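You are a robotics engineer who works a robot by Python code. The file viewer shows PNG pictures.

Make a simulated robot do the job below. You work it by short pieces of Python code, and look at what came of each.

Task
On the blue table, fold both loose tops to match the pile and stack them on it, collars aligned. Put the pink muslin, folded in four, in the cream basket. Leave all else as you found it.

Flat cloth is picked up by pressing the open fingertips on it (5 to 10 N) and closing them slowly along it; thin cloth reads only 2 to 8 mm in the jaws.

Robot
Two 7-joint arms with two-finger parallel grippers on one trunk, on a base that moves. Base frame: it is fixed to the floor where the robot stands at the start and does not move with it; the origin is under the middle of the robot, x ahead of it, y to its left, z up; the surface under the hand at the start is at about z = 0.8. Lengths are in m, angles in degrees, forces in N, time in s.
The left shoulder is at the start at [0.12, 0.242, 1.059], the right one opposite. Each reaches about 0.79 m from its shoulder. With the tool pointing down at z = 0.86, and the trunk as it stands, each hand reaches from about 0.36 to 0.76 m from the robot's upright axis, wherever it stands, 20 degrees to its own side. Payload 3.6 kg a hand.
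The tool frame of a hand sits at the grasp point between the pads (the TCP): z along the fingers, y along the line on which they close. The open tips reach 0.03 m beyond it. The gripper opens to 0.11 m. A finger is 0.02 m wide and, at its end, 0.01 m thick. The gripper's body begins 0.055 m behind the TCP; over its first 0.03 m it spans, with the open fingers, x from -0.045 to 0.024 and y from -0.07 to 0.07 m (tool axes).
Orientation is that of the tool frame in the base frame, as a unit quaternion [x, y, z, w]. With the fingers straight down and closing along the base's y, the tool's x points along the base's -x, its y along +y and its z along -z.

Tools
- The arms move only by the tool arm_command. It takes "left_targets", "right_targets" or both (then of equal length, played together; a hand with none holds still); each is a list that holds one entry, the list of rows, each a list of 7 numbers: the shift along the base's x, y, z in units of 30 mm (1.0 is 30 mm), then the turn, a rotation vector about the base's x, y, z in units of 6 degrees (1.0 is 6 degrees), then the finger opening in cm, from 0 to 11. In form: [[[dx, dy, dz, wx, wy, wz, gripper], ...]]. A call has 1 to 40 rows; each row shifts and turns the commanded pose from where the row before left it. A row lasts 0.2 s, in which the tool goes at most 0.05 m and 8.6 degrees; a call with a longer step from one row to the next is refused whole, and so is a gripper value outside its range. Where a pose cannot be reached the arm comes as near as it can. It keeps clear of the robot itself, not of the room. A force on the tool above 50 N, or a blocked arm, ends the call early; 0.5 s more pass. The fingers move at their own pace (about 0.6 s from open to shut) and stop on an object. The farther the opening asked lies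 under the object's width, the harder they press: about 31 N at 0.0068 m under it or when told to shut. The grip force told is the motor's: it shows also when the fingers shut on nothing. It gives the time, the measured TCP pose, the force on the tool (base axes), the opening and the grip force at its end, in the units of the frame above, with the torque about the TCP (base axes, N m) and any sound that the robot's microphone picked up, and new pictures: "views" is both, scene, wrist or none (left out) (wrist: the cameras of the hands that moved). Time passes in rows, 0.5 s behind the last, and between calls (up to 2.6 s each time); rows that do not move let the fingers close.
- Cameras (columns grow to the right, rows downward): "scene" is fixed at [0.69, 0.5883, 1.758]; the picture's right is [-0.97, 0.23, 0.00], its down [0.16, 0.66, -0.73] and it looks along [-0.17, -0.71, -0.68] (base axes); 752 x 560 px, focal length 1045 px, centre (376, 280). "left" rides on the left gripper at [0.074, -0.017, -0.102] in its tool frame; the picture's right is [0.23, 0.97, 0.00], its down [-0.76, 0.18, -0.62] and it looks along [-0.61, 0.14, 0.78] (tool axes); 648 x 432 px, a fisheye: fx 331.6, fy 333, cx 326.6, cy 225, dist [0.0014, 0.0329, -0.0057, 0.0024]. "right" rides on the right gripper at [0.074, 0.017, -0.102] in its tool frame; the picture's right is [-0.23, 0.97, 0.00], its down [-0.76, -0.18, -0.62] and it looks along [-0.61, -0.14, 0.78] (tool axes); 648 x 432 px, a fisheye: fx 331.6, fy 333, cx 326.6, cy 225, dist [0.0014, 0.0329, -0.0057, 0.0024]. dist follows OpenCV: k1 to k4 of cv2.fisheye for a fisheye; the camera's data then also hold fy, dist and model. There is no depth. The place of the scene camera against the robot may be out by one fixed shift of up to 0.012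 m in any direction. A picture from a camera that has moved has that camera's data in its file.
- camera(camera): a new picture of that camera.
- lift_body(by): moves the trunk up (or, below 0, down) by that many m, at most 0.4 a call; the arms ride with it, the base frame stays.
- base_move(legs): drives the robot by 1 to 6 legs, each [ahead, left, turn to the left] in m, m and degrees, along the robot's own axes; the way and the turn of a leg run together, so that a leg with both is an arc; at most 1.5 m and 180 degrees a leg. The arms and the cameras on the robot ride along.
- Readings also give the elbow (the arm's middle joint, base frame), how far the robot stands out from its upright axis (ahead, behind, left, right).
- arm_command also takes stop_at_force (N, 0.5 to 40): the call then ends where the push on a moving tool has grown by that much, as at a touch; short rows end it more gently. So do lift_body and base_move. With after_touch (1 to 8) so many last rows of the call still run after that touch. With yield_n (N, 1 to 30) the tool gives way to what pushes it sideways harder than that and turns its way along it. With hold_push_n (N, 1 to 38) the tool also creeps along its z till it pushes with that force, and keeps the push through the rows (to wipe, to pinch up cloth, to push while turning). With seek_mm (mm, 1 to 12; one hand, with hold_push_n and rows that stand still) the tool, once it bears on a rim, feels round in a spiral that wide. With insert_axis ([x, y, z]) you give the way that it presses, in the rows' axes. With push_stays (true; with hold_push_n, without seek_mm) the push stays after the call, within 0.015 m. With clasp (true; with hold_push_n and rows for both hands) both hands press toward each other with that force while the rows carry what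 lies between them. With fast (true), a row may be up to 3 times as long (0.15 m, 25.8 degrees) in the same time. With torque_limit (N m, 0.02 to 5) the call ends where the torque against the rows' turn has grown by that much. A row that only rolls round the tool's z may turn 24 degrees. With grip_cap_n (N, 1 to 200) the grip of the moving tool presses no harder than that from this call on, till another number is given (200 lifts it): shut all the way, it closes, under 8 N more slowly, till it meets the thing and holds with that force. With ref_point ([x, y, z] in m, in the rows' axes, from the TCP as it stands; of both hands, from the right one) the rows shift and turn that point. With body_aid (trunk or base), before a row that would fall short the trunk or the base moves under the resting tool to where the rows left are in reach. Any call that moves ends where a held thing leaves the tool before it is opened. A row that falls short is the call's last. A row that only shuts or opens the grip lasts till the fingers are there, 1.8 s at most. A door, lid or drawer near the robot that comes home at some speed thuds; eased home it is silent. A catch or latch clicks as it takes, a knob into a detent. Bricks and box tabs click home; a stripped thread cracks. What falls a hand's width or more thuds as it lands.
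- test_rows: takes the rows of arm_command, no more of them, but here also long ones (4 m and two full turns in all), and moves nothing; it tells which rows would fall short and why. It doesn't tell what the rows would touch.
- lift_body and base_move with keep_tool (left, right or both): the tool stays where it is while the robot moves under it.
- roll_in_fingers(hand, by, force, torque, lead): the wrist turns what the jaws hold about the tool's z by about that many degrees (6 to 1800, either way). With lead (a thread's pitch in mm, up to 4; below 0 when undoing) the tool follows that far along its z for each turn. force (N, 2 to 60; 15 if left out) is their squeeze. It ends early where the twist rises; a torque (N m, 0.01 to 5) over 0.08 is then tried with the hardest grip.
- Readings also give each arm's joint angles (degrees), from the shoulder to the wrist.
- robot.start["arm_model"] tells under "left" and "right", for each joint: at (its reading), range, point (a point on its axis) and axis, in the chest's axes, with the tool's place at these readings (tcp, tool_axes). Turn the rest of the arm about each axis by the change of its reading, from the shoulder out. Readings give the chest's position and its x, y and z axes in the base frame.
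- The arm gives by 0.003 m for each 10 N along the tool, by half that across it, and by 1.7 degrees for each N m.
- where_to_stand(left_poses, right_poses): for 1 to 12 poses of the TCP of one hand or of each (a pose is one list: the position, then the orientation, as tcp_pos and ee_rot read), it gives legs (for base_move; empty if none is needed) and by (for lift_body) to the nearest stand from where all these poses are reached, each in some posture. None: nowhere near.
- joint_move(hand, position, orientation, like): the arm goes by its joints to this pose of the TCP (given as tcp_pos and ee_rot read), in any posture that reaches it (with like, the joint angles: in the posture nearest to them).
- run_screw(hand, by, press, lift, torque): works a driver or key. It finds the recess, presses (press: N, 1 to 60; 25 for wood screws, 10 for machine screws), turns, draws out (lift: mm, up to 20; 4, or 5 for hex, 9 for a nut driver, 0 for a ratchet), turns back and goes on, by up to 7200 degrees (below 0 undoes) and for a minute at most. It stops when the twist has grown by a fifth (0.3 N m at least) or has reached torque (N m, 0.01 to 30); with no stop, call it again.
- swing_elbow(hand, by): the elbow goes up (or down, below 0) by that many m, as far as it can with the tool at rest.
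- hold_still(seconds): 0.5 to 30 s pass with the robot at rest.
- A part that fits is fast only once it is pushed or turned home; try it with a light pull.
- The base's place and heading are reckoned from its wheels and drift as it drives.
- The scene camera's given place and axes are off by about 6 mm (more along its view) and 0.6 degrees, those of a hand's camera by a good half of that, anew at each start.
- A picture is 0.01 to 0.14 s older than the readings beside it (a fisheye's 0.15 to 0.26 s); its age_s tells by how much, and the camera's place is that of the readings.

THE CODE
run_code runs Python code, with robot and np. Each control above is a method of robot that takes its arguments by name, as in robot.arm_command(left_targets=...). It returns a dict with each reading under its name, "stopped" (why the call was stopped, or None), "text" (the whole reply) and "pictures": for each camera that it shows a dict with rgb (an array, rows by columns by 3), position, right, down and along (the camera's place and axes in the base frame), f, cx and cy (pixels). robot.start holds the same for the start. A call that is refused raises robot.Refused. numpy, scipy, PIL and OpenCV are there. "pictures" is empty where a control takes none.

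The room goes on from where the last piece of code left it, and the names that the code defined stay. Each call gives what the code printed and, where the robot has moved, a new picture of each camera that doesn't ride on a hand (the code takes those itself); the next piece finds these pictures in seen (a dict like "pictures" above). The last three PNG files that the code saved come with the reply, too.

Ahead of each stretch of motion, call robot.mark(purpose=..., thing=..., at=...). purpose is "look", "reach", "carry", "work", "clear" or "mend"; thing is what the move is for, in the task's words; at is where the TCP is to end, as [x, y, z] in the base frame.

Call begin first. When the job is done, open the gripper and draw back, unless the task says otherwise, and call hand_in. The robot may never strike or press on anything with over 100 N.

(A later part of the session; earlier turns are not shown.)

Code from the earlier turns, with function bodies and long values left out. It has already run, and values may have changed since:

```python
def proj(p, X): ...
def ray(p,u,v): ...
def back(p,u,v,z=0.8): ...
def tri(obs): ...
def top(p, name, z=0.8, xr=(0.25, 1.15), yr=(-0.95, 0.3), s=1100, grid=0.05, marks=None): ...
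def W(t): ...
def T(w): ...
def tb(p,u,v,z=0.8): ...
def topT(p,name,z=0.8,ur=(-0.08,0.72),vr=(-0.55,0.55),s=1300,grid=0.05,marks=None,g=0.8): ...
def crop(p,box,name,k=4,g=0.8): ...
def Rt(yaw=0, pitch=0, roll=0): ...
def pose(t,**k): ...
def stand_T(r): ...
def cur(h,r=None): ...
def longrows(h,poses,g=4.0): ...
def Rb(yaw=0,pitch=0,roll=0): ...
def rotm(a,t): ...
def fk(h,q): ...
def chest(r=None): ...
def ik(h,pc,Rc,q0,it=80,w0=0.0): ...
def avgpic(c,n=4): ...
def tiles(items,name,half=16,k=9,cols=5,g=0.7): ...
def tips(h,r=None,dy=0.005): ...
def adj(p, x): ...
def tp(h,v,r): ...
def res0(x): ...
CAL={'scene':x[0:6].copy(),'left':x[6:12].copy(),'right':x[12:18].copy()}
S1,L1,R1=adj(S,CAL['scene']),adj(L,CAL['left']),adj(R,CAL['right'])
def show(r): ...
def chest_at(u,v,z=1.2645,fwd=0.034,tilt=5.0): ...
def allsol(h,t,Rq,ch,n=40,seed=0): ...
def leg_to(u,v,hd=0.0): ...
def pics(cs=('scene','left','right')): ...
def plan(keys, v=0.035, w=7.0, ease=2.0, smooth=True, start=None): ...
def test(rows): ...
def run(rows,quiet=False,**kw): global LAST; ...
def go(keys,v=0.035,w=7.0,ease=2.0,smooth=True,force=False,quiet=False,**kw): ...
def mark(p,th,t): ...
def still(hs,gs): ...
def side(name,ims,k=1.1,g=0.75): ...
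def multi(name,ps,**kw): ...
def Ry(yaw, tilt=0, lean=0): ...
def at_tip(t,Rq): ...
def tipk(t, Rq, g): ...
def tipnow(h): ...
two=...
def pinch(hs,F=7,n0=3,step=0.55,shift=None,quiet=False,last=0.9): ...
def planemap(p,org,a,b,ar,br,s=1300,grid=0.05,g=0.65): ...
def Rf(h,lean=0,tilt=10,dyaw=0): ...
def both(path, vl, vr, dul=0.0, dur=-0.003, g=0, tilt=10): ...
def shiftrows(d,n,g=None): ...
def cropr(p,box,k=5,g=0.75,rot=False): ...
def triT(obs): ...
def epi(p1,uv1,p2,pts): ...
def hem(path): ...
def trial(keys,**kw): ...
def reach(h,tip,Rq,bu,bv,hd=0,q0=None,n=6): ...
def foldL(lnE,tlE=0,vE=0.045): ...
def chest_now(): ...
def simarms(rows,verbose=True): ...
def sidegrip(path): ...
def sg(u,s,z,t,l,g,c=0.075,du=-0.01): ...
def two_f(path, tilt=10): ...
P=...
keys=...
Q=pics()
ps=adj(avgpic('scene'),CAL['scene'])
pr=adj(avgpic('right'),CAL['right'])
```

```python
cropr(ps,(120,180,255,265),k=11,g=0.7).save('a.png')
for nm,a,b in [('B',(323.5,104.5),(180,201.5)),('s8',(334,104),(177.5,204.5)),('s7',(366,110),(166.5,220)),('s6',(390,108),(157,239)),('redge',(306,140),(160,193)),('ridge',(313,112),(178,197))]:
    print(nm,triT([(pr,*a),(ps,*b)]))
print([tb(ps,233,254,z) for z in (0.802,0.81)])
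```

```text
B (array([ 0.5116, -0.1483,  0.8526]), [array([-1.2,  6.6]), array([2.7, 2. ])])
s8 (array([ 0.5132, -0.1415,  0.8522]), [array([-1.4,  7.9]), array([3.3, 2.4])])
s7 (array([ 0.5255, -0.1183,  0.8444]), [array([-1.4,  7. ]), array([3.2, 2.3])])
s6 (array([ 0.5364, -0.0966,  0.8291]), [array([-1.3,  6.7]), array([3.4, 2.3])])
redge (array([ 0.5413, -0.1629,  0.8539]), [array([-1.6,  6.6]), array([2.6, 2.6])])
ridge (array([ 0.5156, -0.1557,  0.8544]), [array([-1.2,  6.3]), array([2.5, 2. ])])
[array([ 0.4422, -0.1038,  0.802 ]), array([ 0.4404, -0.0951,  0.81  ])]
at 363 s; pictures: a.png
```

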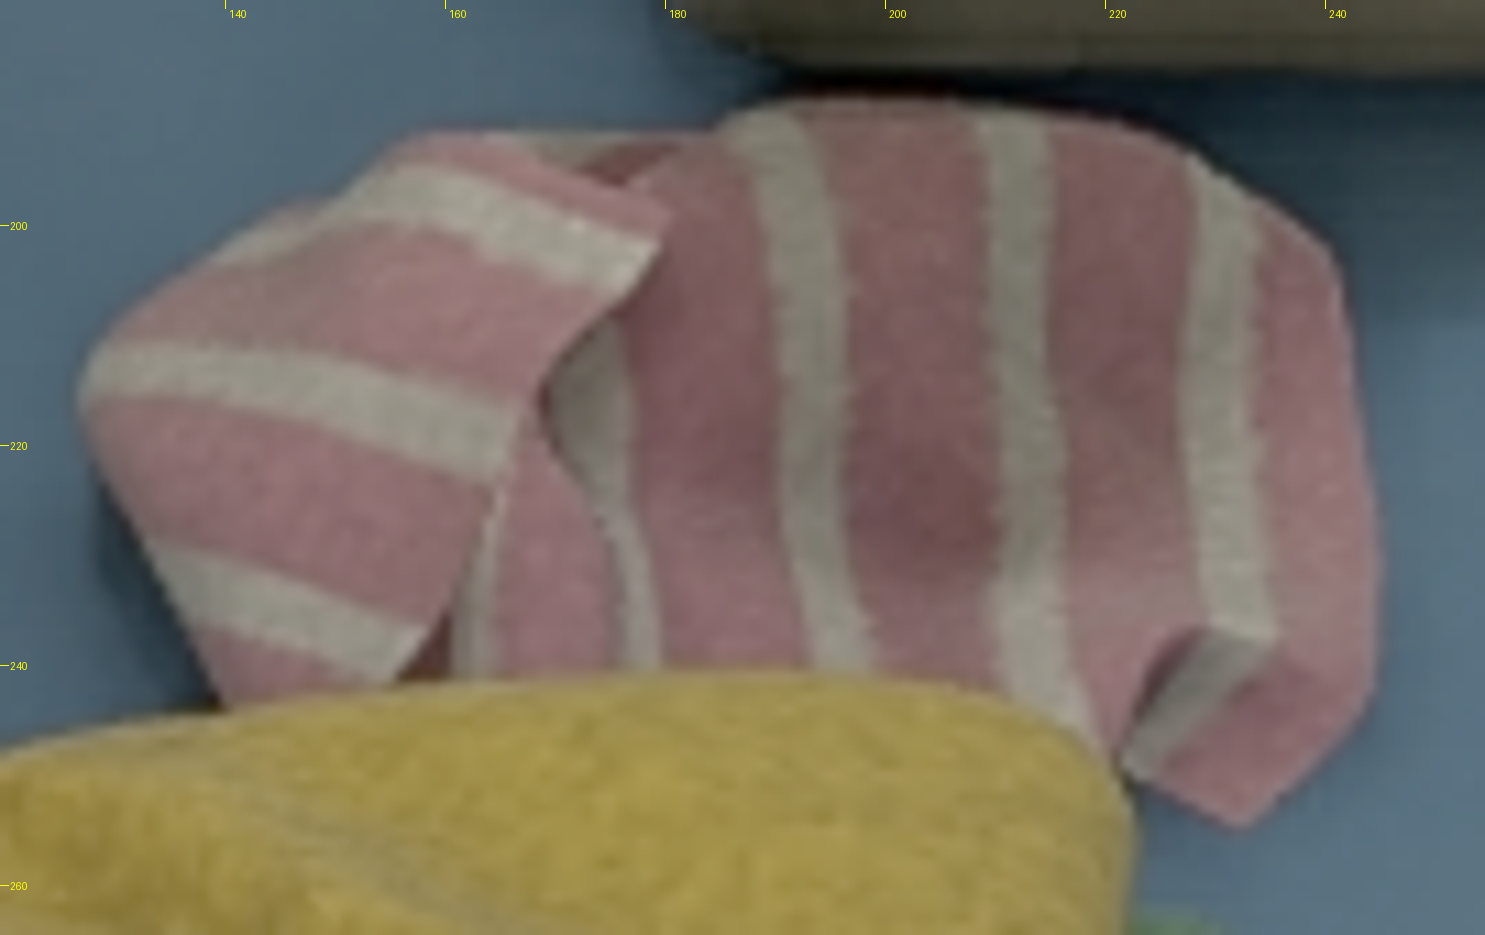

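```python
mark('reach','pink muslin: upper corner',[0.465,-0.14,0.885])
leg=leg_to(-0.124,-0.08,0.0);print(leg)
LAST=robot.base_move(legs=[leg],keep_tool='right');show(LAST)
for ln in (50,58):
    R=Rf('right',ln,0,-15)
    keys={'right':[tipk([0.475,-0.15,0.90],Ry(50,10,-ln/2),2.8),tipk([0.492,-0.146,0.868],R,2.6),tipk([0.524,-0.14,0.848],R,2.6)]}
    rows=plan(keys,v=0.03,w=8);o=simarms(rows);print(np.round(o['right'][-1][0],2),np.round(o['right'][-1][1]),np.round(o['right'][-1][2],3));test(rows)
```

```text
[-0.0029444226391198564, -0.13979359450713527, -0.20000000000000107]
left T [0.2926 0.0655 0.9896] zax [ 0.17 -0.11 -0.98] yax [0.57 0.82 0.01] w 0.0287 gf 0.1 F [-0.4  0.1  0.1] q [78.1, 43.9, -87.3, 120.3, 95.5, -95.5, 70.9] elb [0.16 0.36 1.19]
right T [ 0.481  -0.1484  0.9592] zax [ 0.3   0.05 -0.95] yax [-0.17  0.99 -0.  ] w 0.029 gf 0.0 F [ 0.5 -1.   0.2] q [54.8, 0.8, -36.5, 66.4, 57.7, -111.3, 59.6] elb [ 0.18 -0.31  1.08]
base [-0.1255 -0.0764] -0.3 chest [-0.0902 -0.0774  1.2637] 5.0 out [0.63, 0.29, 0.5, 0.31] t 366.6 stopped None
min arm-arm 0.173 at row 11 [0.29 0.07 0.99] [ 0.33 -0.1   1.01]
[[-0.07 -0.25  1.26]
 [-0.07 -0.32  1.26]
 [ 0.   -0.32  1.2 ]
 [ 0.18 -0.31  1.07]
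 [ 0.25 -0.25  1.04]
 [ 0.36 -0.1   0.99]
 [ 0.4  -0.11  0.95]
 [ 0.5  -0.13  0.87]] [ 57.   3. -78.  56.  23. -77.  19.] [ 0.407 -0.185  0.933]
test 13 rows (x1): every row is in reach
min arm-arm 0.164 at row 11 [0.29 0.07 0.99] [ 0.32 -0.1   1.  ]
[[-0.07 -0.25  1.26]
 [-0.07 -0.32  1.26]
 [ 0.   -0.32  1.2 ]
 [ 0.18 -0.3   1.07]
 [ 0.24 -0.25  1.02]
 [ 0.34 -0.09  0.96]
 [ 0.39 -0.1   0.94]
 [ 0.5  -0.13  0.86]] [ 56.   2. -84.  55.  14. -77.  28.] [ 0.397 -0.183  0.918]
test 14 rows (x1): every row is in reach
at 367 s; pictures: scene
```

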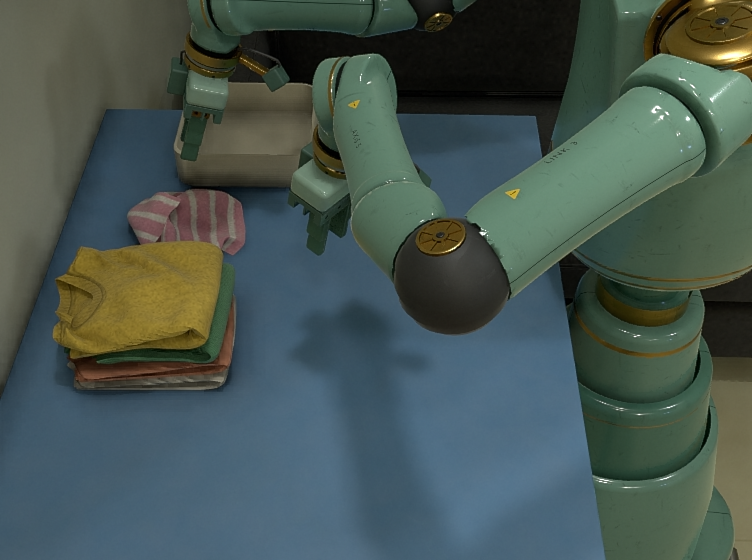

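```python
RB=Rf('right',55,0,-20)
go({'right':[tipk([0.484,-0.135,0.895],Ry(48,8,-30),2.4),tipk([0.496,-0.132,0.86],RB,2.1)]},v=0.025,w=8)
ps=adj(avgpic('scene'),CAL['scene']);pr=adj(avgpic('right'),CAL['right'])
two('a.png',cropr(pr,(220,60,420,260),k=4,rot=True,g=0.65),cropr(ps,(130,150,244,264),k=7,g=0.7));print(tipnow('right'))
```

```text
test 12 rows (x1): every row is in reach
left T [0.2924 0.0663 0.9895] zax [ 0.17 -0.11 -0.98] yax [0.57 0.82 0.01] w 0.0287 gf 0.0 F [-0.2  0.1 -0.1] q [78.1, 43.9, -87.3, 120.3, 95.5, -95.5, 70.9] elb [0.16 0.36 1.19]
right T [ 0.4731 -0.1229  0.8776] zax [ 0.77 -0.28 -0.58] yax [-0.54  0.19 -0.82] w 0.02 gf 0.0 F [ 1.2 -2.4 -0.2] q [54.3, 2.2, -79.2, 62.6, 20.1, -90.2, 30.4] elb [ 0.17 -0.3   1.06]
base [-0.1256 -0.0763] -0.3 chest [-0.0901 -0.0767  1.2637] 5.0 out [0.64, 0.29, 0.5, 0.3] t 369.6 stopped None
  > right joints allow a turn about the tool's z of: [170.0, -230.0]
[ 0.4962 -0.1312  0.8603]
at 370 s; pictures: scene, a.png
```

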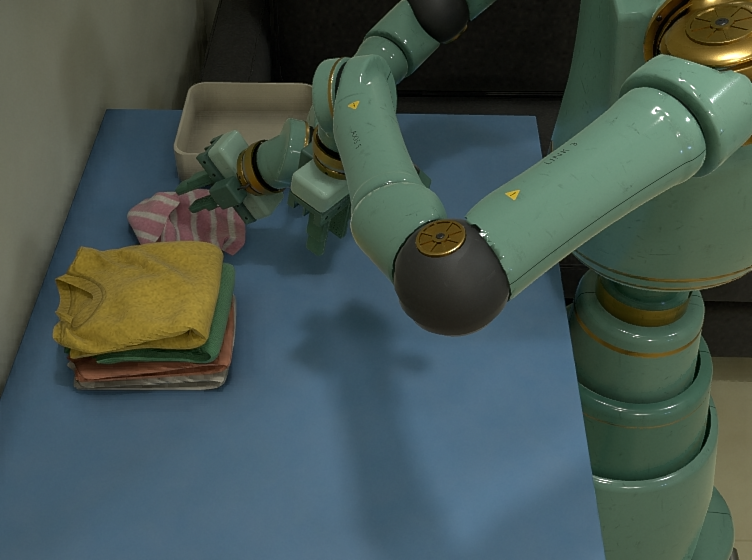

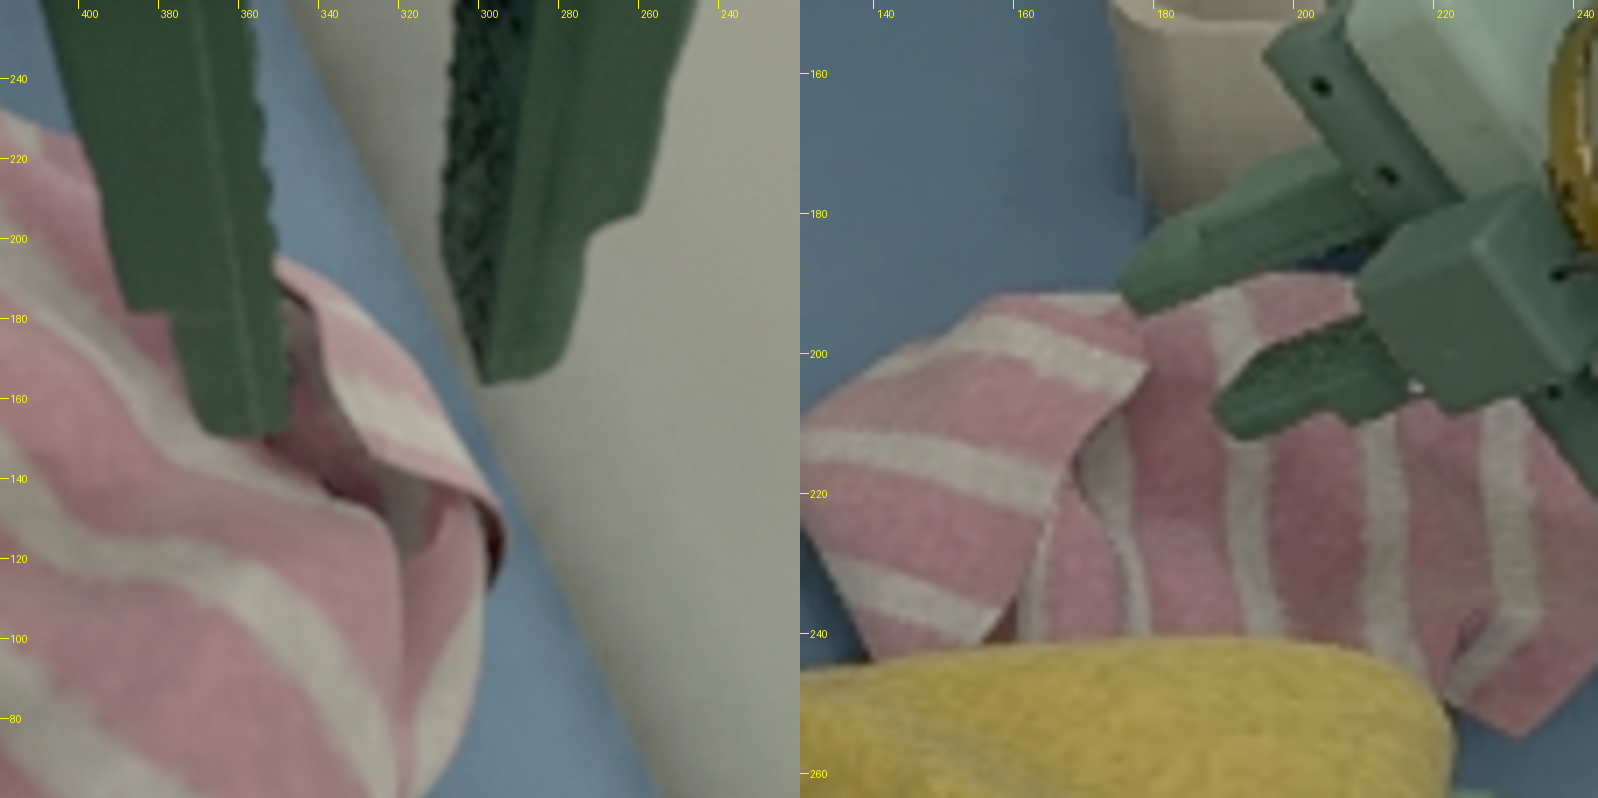

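```python
def intool(h,p,a,X):
    # point on this camera's ray nearest to table point X, in tool axes, and in table frame
    d=ray(p,*a);d=d/np.linalg.norm(d);o=np.asarray(p['position']);Y=o+d*((W(X)-o)@d)
    tp,Rr=cur(h);return np.round(Rr.inv().apply(Y-tp),4),np.round(T(Y),4)
for nm,a,b in [('B',(327,145.5),(180,200.5)),('s8',(333,154),(177.5,204.5)),('s7',(346,184),(166.5,220)),('ridge',(327,130),(178,196))]:
    X,r=triT([(pr,*a),(ps,*b)]);print(nm,X,r,intool('right',pr,a,X))
# scene offset check with the lower finger tip
tp,Rr=cur('right')
for s in (1,-1):
  for x in (0.01,-0.01):
    P=tp+Rr.apply([x,s*0.010,0.03]);print(s,x,np.round(proj(ps,P),1),np.round(proj(pr,P),1))
```

```text
B [ 0.5119 -0.1457  0.8522] [array([-13.4,  -1.4]), array([2.3, 4.5])] (array([0.0062, 0.0017, 0.0504]), array([ 0.5089, -0.1423,  0.8472]))
s8 [ 0.5145 -0.14    0.8498] [array([-13.2,  -1.4]), array([2.4, 4.5])] (array([0.    , 0.0034, 0.0521]), array([ 0.5114, -0.1367,  0.8448]))
s7 [ 0.5271 -0.1182  0.8422] [array([-9.6, -1. ]), array([2.1, 3.5])] (array([-0.0242,  0.0058,  0.0601]), array([ 0.5243, -0.1156,  0.8383]))
ridge [ 0.5149 -0.1539  0.8499] [array([-18.9,  -1.9]), array([3.2, 6.4])] (array([0.012 , 0.0031, 0.0563]), array([ 0.5107, -0.1492,  0.8427]))
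1 0.01 [199.4 208.6] [343.6 153.9]
1 -0.01 [192.4 217.5] [352.1 191.2]
-1 0.01 [190.4 197.3] [299.6 163.1]
-1 -0.01 [183.2 206.1] [310.9 199.2]
at 370 s; pictures: none, as the robot has not moved
```

```python
for nm,a,b in [('B',(327,145.5),(180,200.5)),('s8',(333,154),(177.5,204.5)),('s7',(346,184),(166.5,220)),('ridge',(327,130),(178,196))]:
    X,r=triT([(pr,*a),(ps,b[0]+3.7,b[1]+9)]);print(nm,X,np.round(r,1),intool('right',pr,a,X))
```

```text
B [ 0.5099 -0.1423  0.8469] [[-0.3 -0. ]
 [ 0.1  0.1]] (array([0.0058, 0.0016, 0.0513]), array([ 0.5098, -0.1422,  0.8467]))
s8 [ 0.5127 -0.1366  0.8444] [[-0.5 -0.1]
 [ 0.1  0.2]] (array([-0.0006,  0.0033,  0.0533]), array([ 0.5126, -0.1365,  0.8442]))
s7 [ 0.5256 -0.1146  0.8367] [[ 1.6  0.2]
 [-0.4 -0.6]] (array([-0.0253,  0.0057,  0.0618]), array([ 0.5261, -0.1151,  0.8374]))
ridge [ 0.513  -0.1506  0.8445] [[-5.9 -0.7]
 [ 1.   2. ]] (array([0.0116, 0.003 , 0.0573]), array([ 0.5117, -0.1491,  0.8422]))
at 370 s; pictures: none, as the robot has not moved
```

```python
tp,Rr=cur('right');tgt=T(tp+Rr.apply([-0.003,-0.003,0.037]));mark('reach','pink muslin: upper corner',tgt)
go({'right':[(tgt,RB,2.1)]},v=0.012,quiet=True)
Q=pics();two('a.png',cropr(Q['right'],(220,60,420,260),k=4,rot=True,g=0.65),cropr(Q['scene'],(120,150,234,264),k=7,g=0.7));print(tipnow('right'))
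```

```text
test 6 rows (x1): every row is in reach
[ 0.5278 -0.1393  0.8417]
at 371 s; pictures: scene, a.png
```

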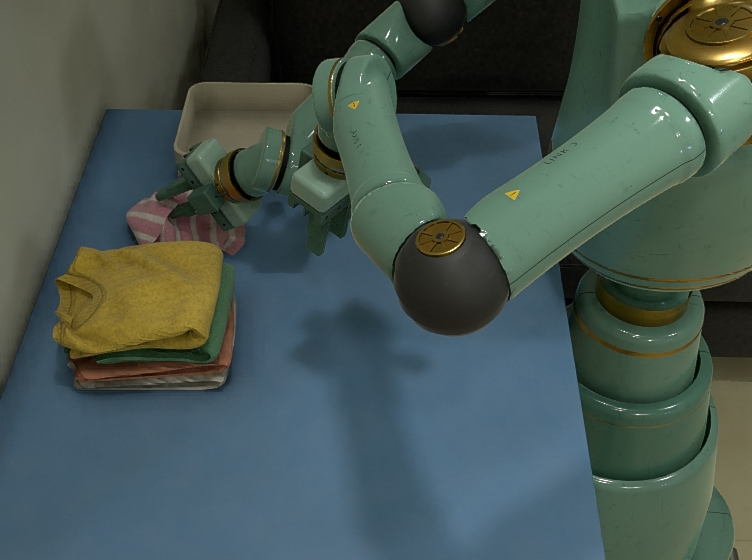

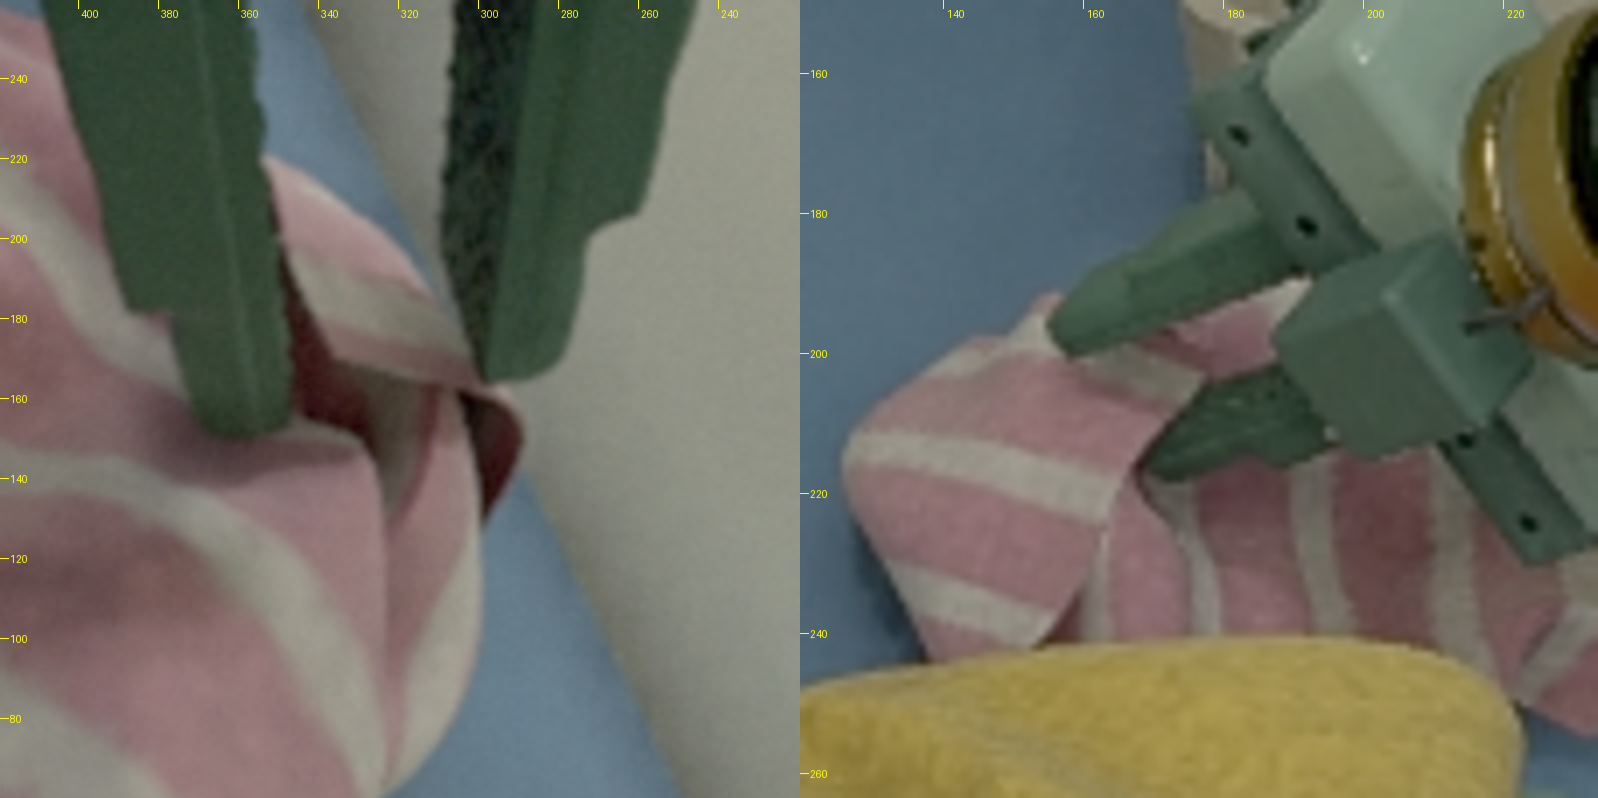

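```python
tp,Rr=cur('right');d=Rr.apply([0,-0.005,0.003])/0.03
rows={'right':[[*map(float,d*0.4),0,0,0,1.5],[*map(float,d*0.4),0,0,0,0.9],[*map(float,d*0.2),0,0,0,0],[0,0,0,0,0,0,0]]}
run(rows)
Q=pics();two('a.png',cropr(Q['right'],(220,60,420,260),k=4,rot=True,g=0.65),cropr(Q['scene'],(120,150,234,264),k=7,g=0.7));print(tipnow('right'))
```

```text
left T [0.2923 0.0662 0.9895] zax [ 0.17 -0.11 -0.98] yax [0.57 0.82 0.01] w 0.0287 gf 0.0 F [-0.3  0.4 -0.1] q [78.1, 43.9, -87.3, 120.3, 95.5, -95.4, 70.9] elb [0.16 0.36 1.19]
right T [ 0.5099 -0.1327  0.8614] zax [ 0.77 -0.28 -0.57] yax [-0.54  0.2  -0.82] w 0.002 gf 6.2 F [ 1.7 -2.4 -0.3] q [57.5, -2.9, -81.4, 45.9, 17.4, -76.8, 27.5] elb [ 0.18 -0.27  1.08]
base [-0.1256 -0.0763] -0.3 chest [-0.0902 -0.0768  1.2637] 5.0 out [0.67, 0.29, 0.5, 0.3] t 371.9 stopped None
  > right joints allow a turn about the tool's z of: [170.0, -220.0]
[ 0.533  -0.1413  0.8443]
at 372 s; pictures: scene, a.png
```

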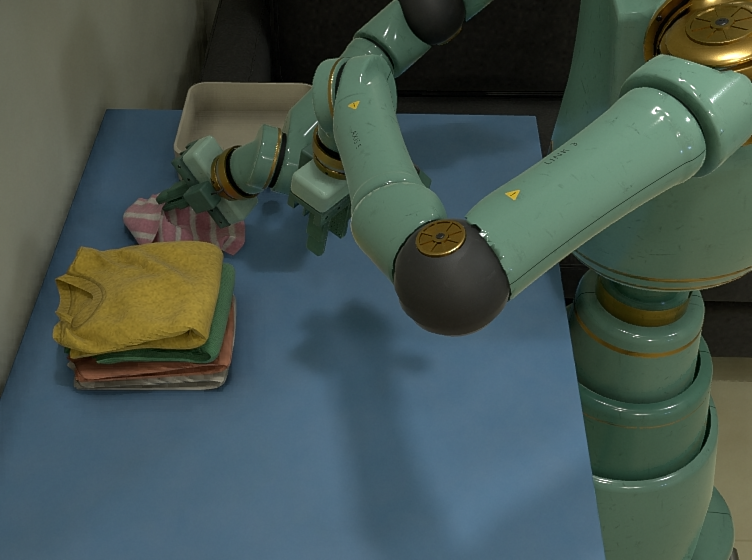

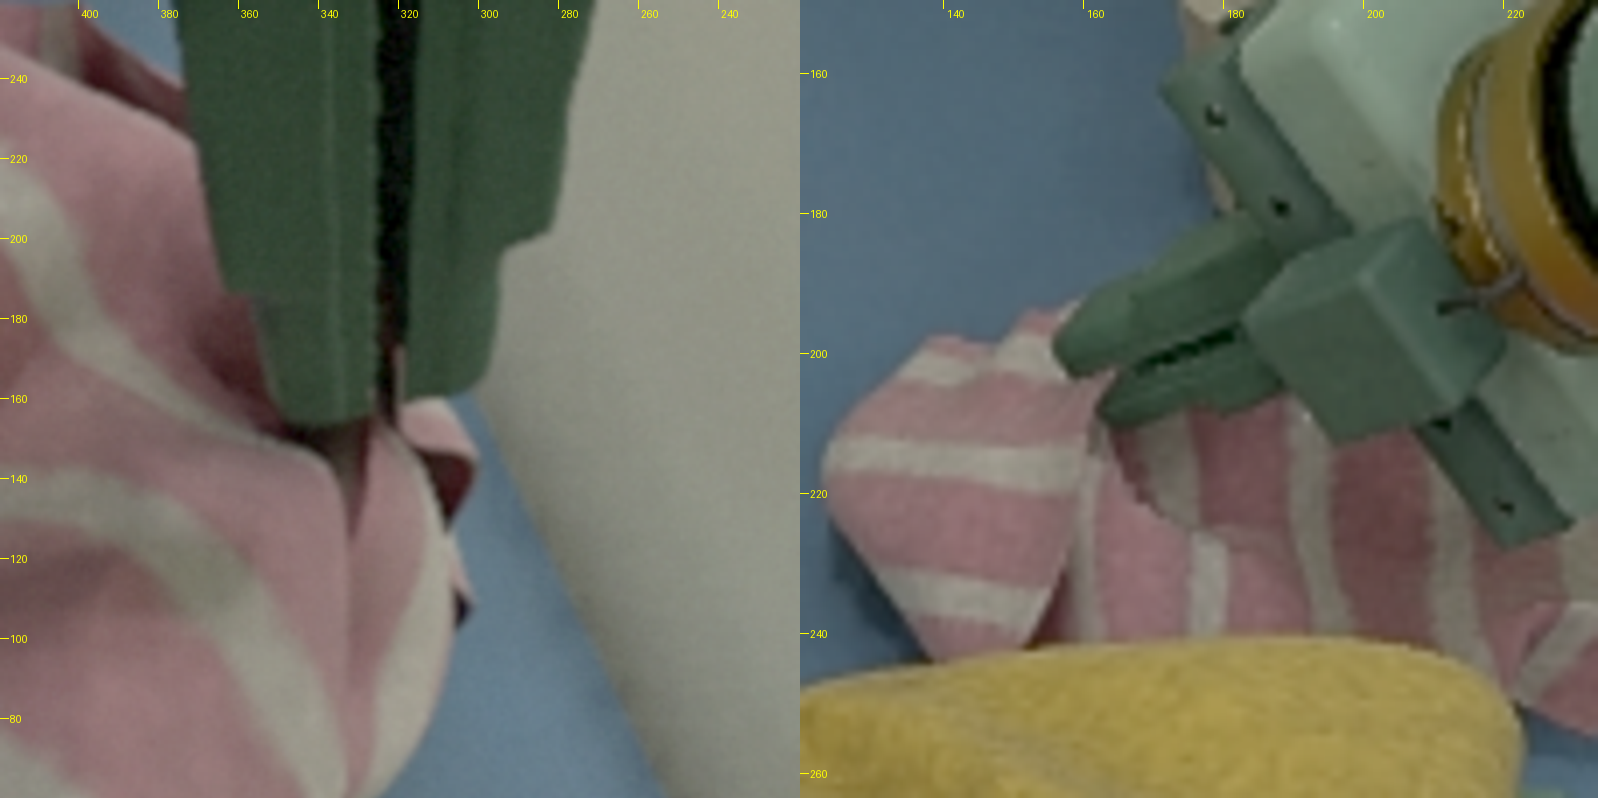

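```python
mark('reach','pink muslin: second corner',[0.43,-0.085,0.89])
keys={'right':[tipk([0.535,-0.148,0.875],Rf('right',50,5,-15),0),tipk([0.54,-0.175,0.915],Rf('right',40,15,-5),0),tipk([0.54,-0.198,0.93],Rf('right',35,20,0),0)],
      'left':[tipk([0.31,0.05,0.955],Ry(-35,12,0),3.0),tipk([0.37,-0.03,0.925],Ry(-32,14,-2),2.8),tipk([0.42,-0.08,0.865],Ry(-30,16,-3),2.6)]}
o=simarms(plan(keys,v=0.025))
go(keys,v=0.025)
Q=pics()
side('c.png',[Q['left'],Q['right']])
multi('b.png',[Q['scene'],Q['left']],z=0.803,ur=(0.36,0.62),vr=(-0.26,0.0),s=2900,grid=0.02,marks=[tipnow('left')])
```

```text
min arm-arm 0.165 at row 1 [0.29 0.06 0.99] [ 0.36 -0.08  0.98]
test 12 rows (x1): every row is in reach
left T [ 0.4132 -0.0751  0.8938] zax [ 0.21 -0.18 -0.96] yax [ 0.51  0.86 -0.05] w 0.0258 gf 0.0 F [-0.7  0.4 -0.2] q [69.2, 10.6, -84.8, 70.8, 82.4, -79.3, 54.4] elb [0.21 0.19 1.13]
right T [ 0.5225 -0.2064  0.9523] zax [ 0.57  0.28 -0.77] yax [-0.82  0.2  -0.54] w 0.002 gf 5.9 F [ 0.6 -2.4  0.8] q [66.9, 27.7, -73.7, 74.1, 65.6, -56.2, -18.6] elb [ 0.19 -0.44  1.13]
base [-0.1256 -0.0763] -0.3 chest [-0.0901 -0.077   1.2638] 5.0 out [0.67, 0.29, 0.33, 0.44] t 374.8 stopped None
  > left joints allow a turn about the tool's z of: [220.0, -120.0]
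  > right joints allow a turn about the tool's z of: [240.0, -190.0]
at 375 s; pictures: scene, c.png, b.png
```

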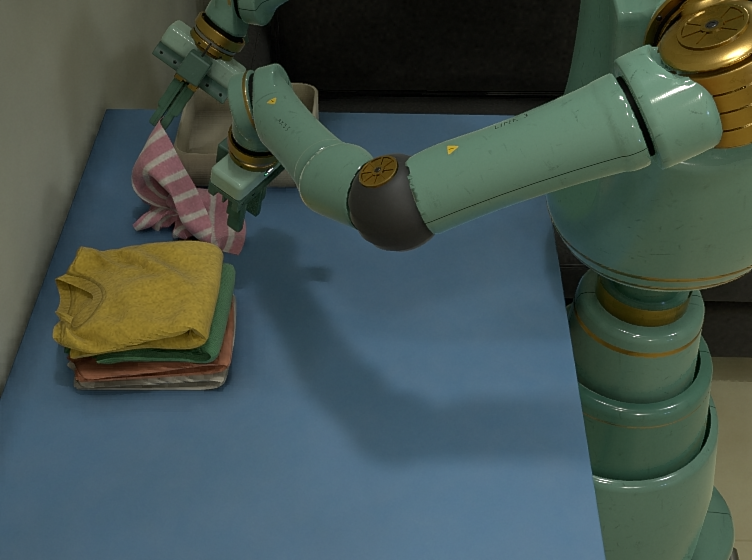

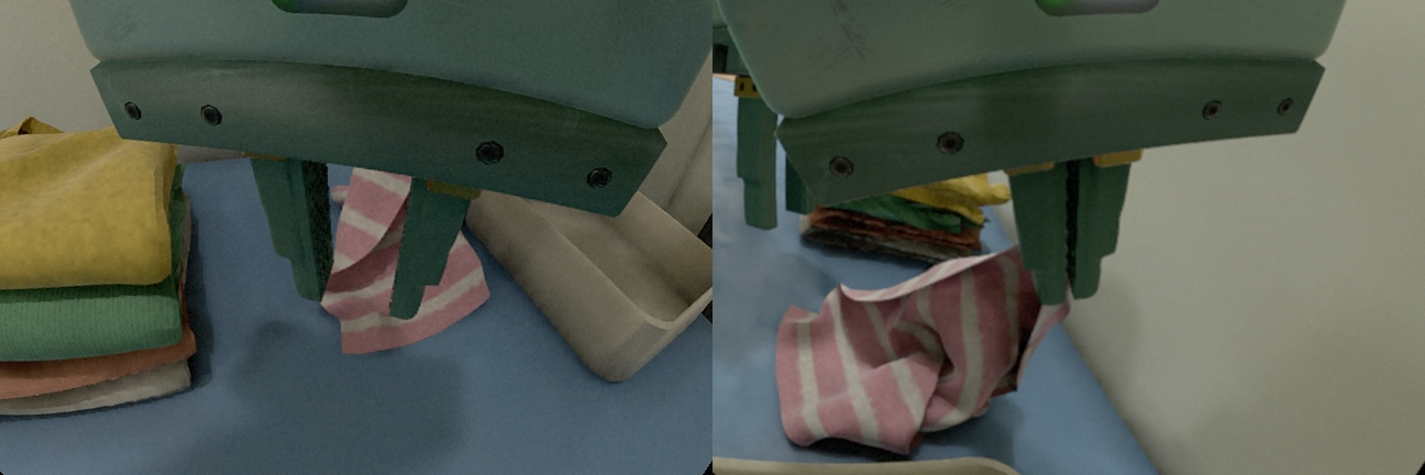

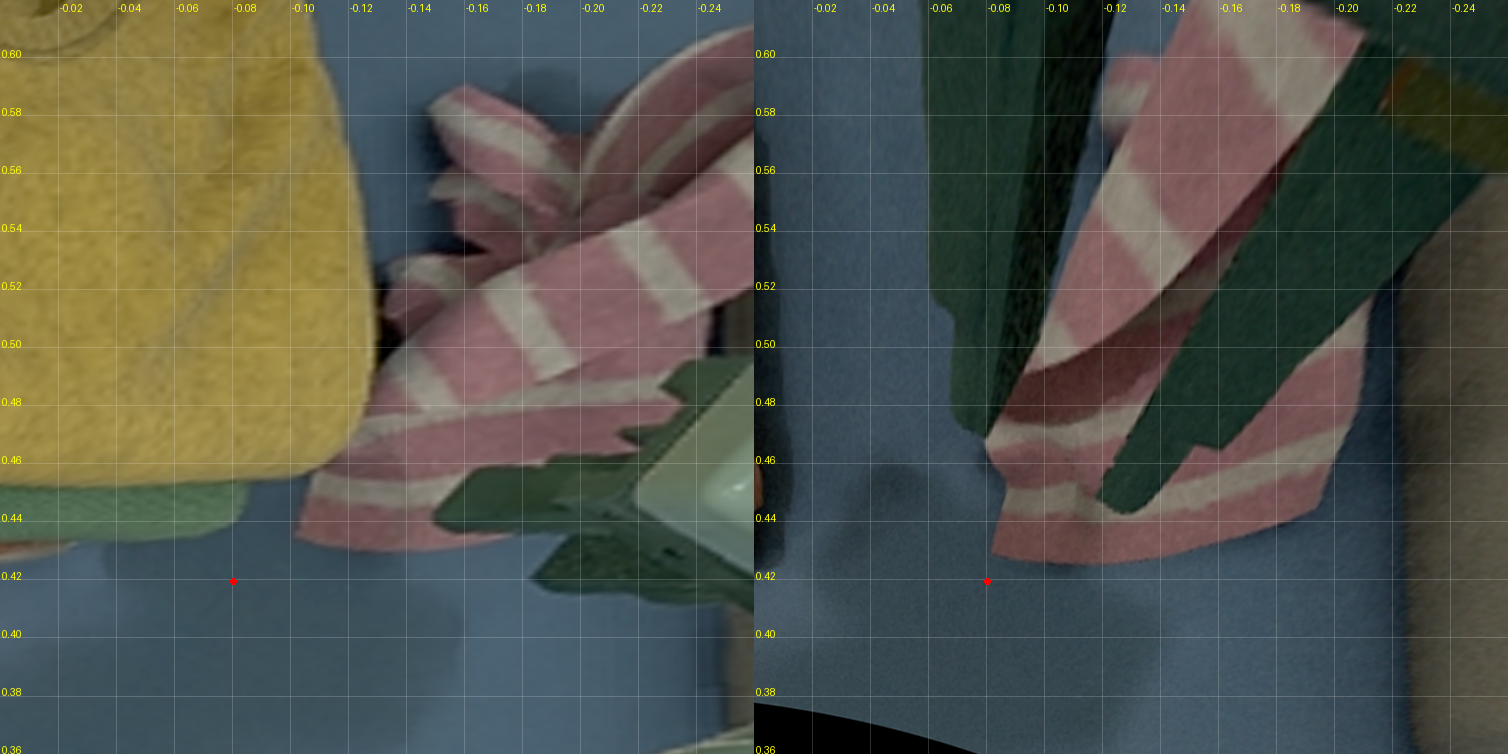

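```python
RL=Ry(-14,14,-3)
mark('reach','pink muslin: second corner',[0.432,-0.091,0.83])
go({'left':[tipk([0.433,-0.091,0.83],RL,2.7),tipk([0.436,-0.094,0.809],RL,2.7)]},v=0.02,quiet=True)
Q=pics();two('a.png',cropr(Q['left'],(230,60,430,260),k=4,rot=True,g=0.65),cropr(Q['scene'],(170,170,284,284),k=7,g=0.7));print(tipnow('left'))
```

```text
test 6 rows (x1): every row is in reach
[ 0.4366 -0.0937  0.8093]
at 376 s; pictures: scene, a.png
```

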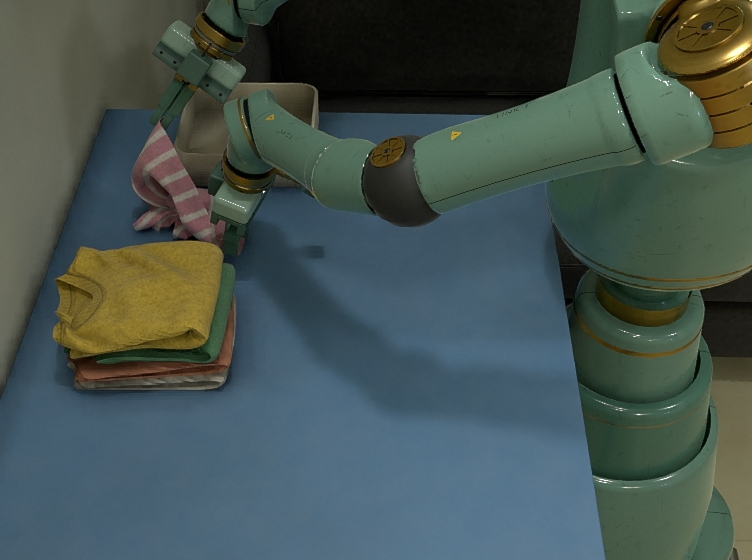

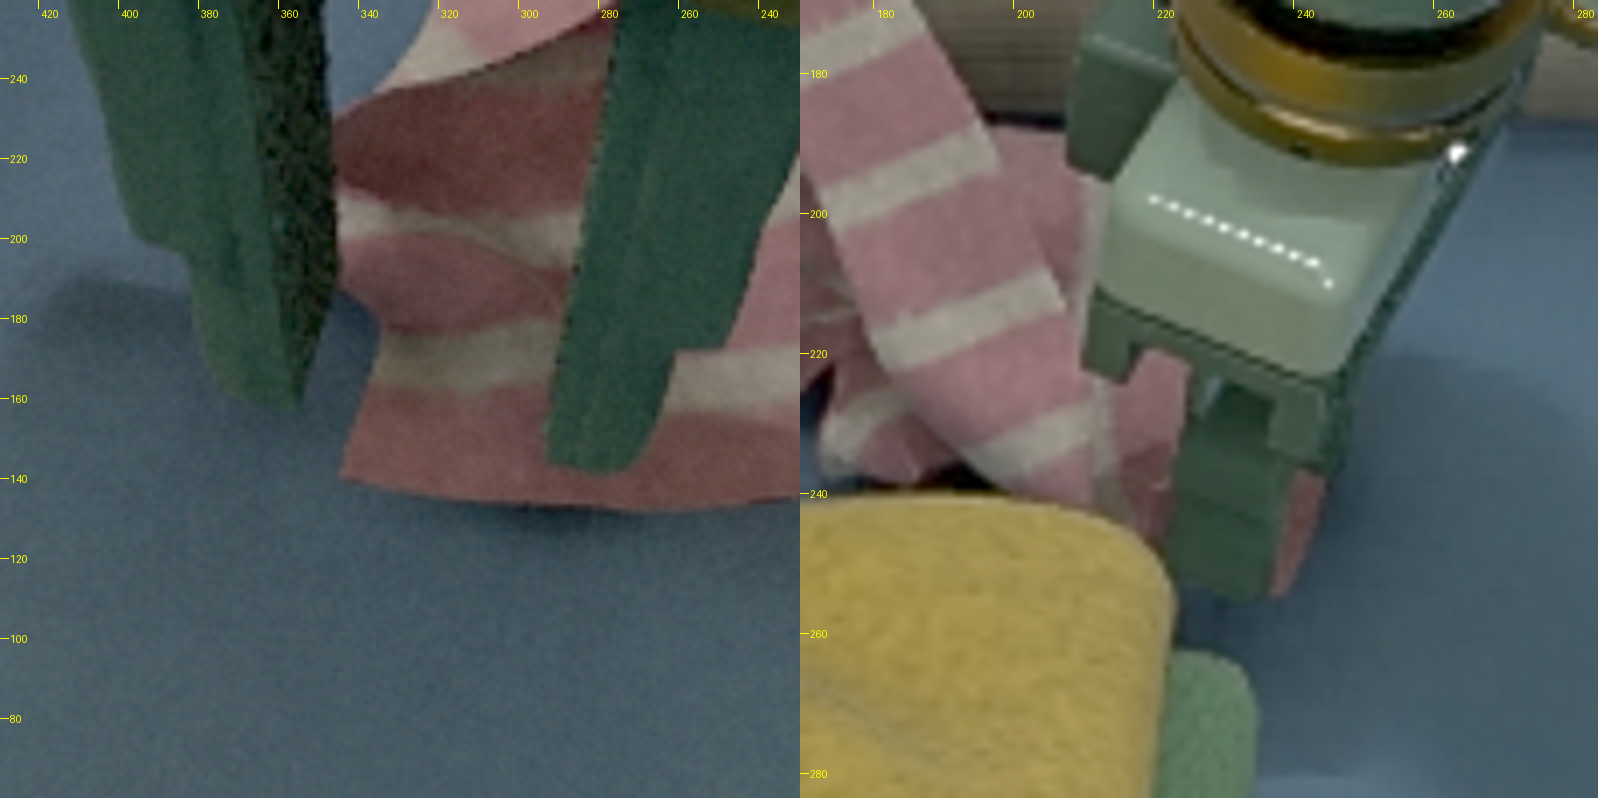

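```python
r=pinch(['left'],F=7,n0=4)
Q=pics();two('a.png',cropr(Q['left'],(230,60,430,260),k=4,rot=True,g=0.65),cropr(Q['scene'],(170,170,284,284),k=7,g=0.7));print(tipnow('left'))
```

```text
left T [ 0.4324 -0.093   0.8293] zax [ 0.23 -0.11 -0.97] yax [ 0.25  0.97 -0.05] w 0.0017 gf 13.5 F [-1.9  0.5  6.2] q [64.4, -2.0, -84.9, 46.9, 75.5, -71.3, 59.7] elb [0.2  0.12 1.11]
right T [ 0.522  -0.2064  0.9526] zax [ 0.57  0.28 -0.77] yax [-0.82  0.2  -0.54] w 0.002 gf 5.9 F [ 0.6 -2.   0.7] q [66.9, 27.7, -73.7, 74.1, 65.6, -56.2, -18.6] elb [ 0.19 -0.44  1.13]
base [-0.1256 -0.0763] -0.3 chest [-0.091  -0.0771  1.264 ] 5.0 out [0.67, 0.29, 0.3, 0.44] t 383.8 stopped None
  > left joints allow a turn about the tool's z of: [230.0, -120.0]
[ 0.4393 -0.0964  0.8003]
at 384 s; pictures: scene, a.png
```

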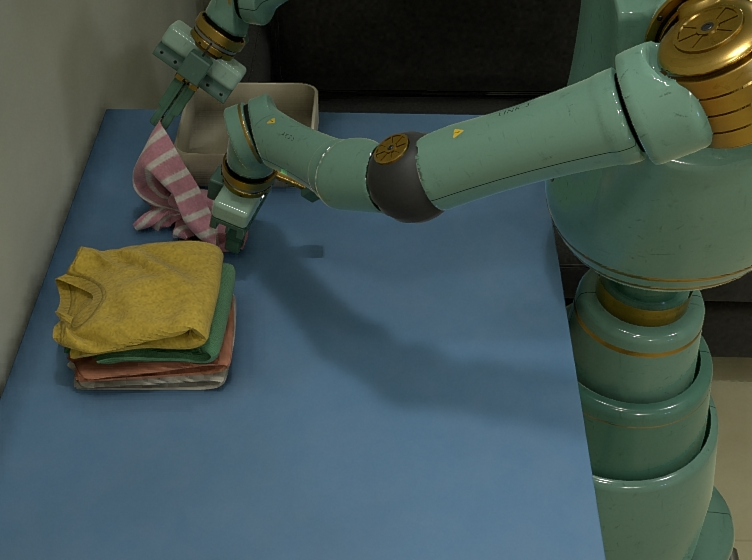

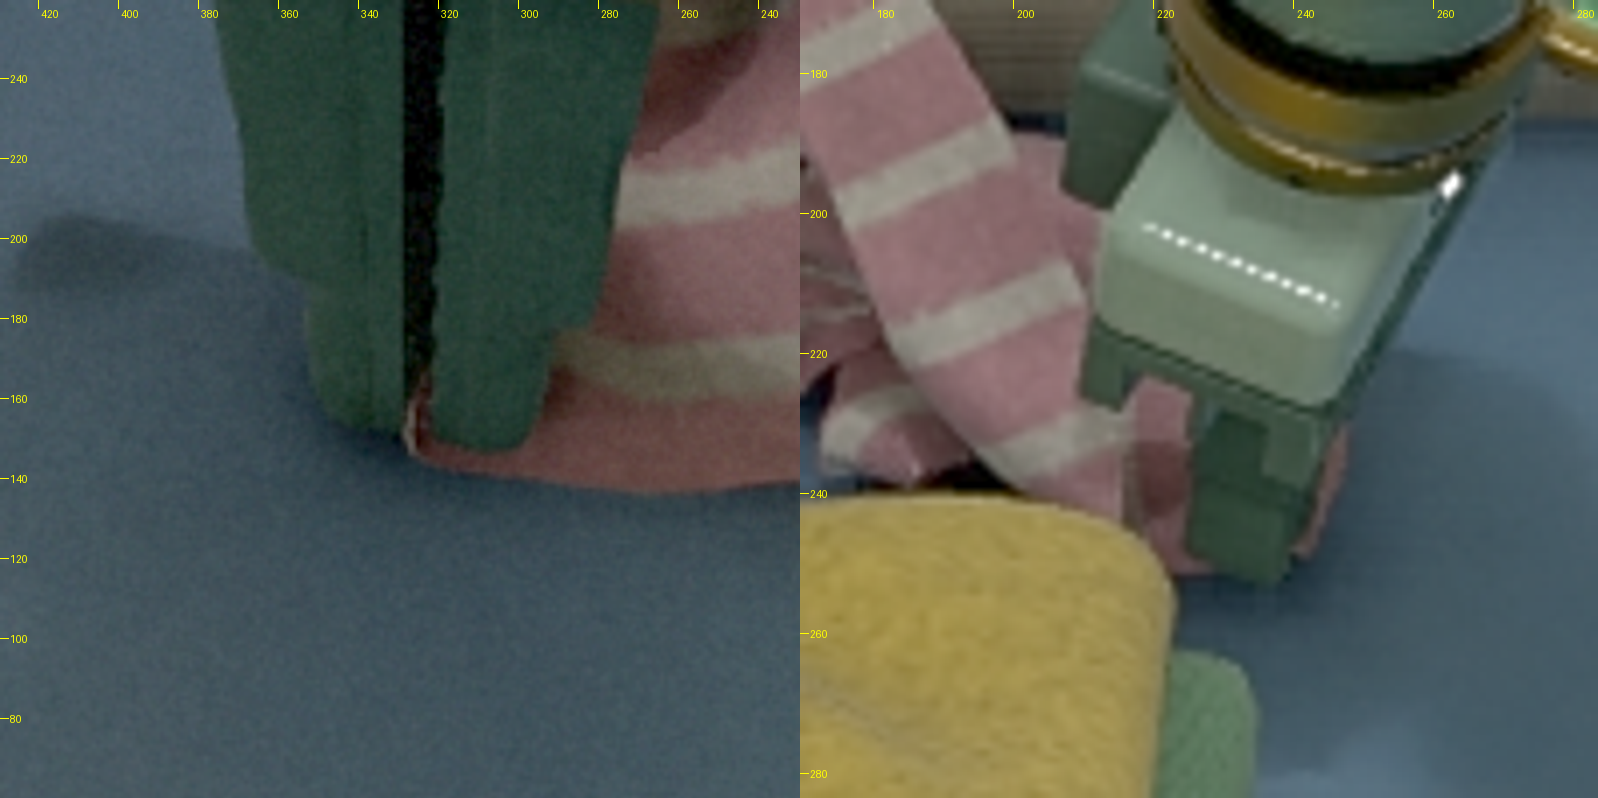

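```python
keys={'left':[tipk([0.425,-0.094,0.89],Ry(-35,15,2),0),tipk([0.36,-0.055,1.02],Ry(-68,14,10),0),tipk([0.27,0.02,1.10],Rf('left',20,10),0)],
      'right':[tipk([0.515,-0.208,0.995],Rf('right',33,20),0),tipk([0.425,-0.215,1.07],Rf('right',26,16),0),tipk([0.268,-0.182,1.10],Rf('right',20,10),0)]}
o=simarms(plan(keys,v=0.035))
mark('carry','pink muslin: hang it open',[0.26,0.025,1.128])
go(keys,v=0.035)
Q=pics()
side('c.png',[Q['left'],Q['right']]);crop(Q['scene'],(150,0,550,330),'a.png',k=3)
```

```text
min arm-arm 0.169 at row 4 [ 0.4  -0.08  0.97] [ 0.5  -0.22  1.02]
test 15 rows (x1): every row is in reach
left T [0.2597 0.0265 1.1248] zax [ 0.34 -0.16 -0.93] yax [0.94 0.06 0.34] w 0.0014 gf 13.3 F [-0.5  0.2  0.2] q [93.5, 40.0, -79.7, 134.0, 109.8, -108.5, 39.7] elb [0.19 0.34 1.26]
right T [ 0.2574 -0.1871  1.1282] zax [ 0.34  0.16 -0.93] yax [-0.94  0.06 -0.34] w 0.002 gf 6.1 F [ 0.4 -1.1  0.6] q [97.6, 41.7, -83.1, 134.9, 109.8, -104.8, 38.3] elb [ 0.18 -0.5   1.28]
base [-0.1256 -0.0763] -0.3 chest [-0.0903 -0.077   1.2636] 5.0 out [0.42, 0.29, 0.48, 0.49] t 387.4 stopped None
  > left joints allow a turn about the tool's z of: [240.0, -140.0]
  > right joints allow a turn about the tool's z of: [140.0, -240.0]
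at 389 s; pictures: scene, c.png, a.png
```

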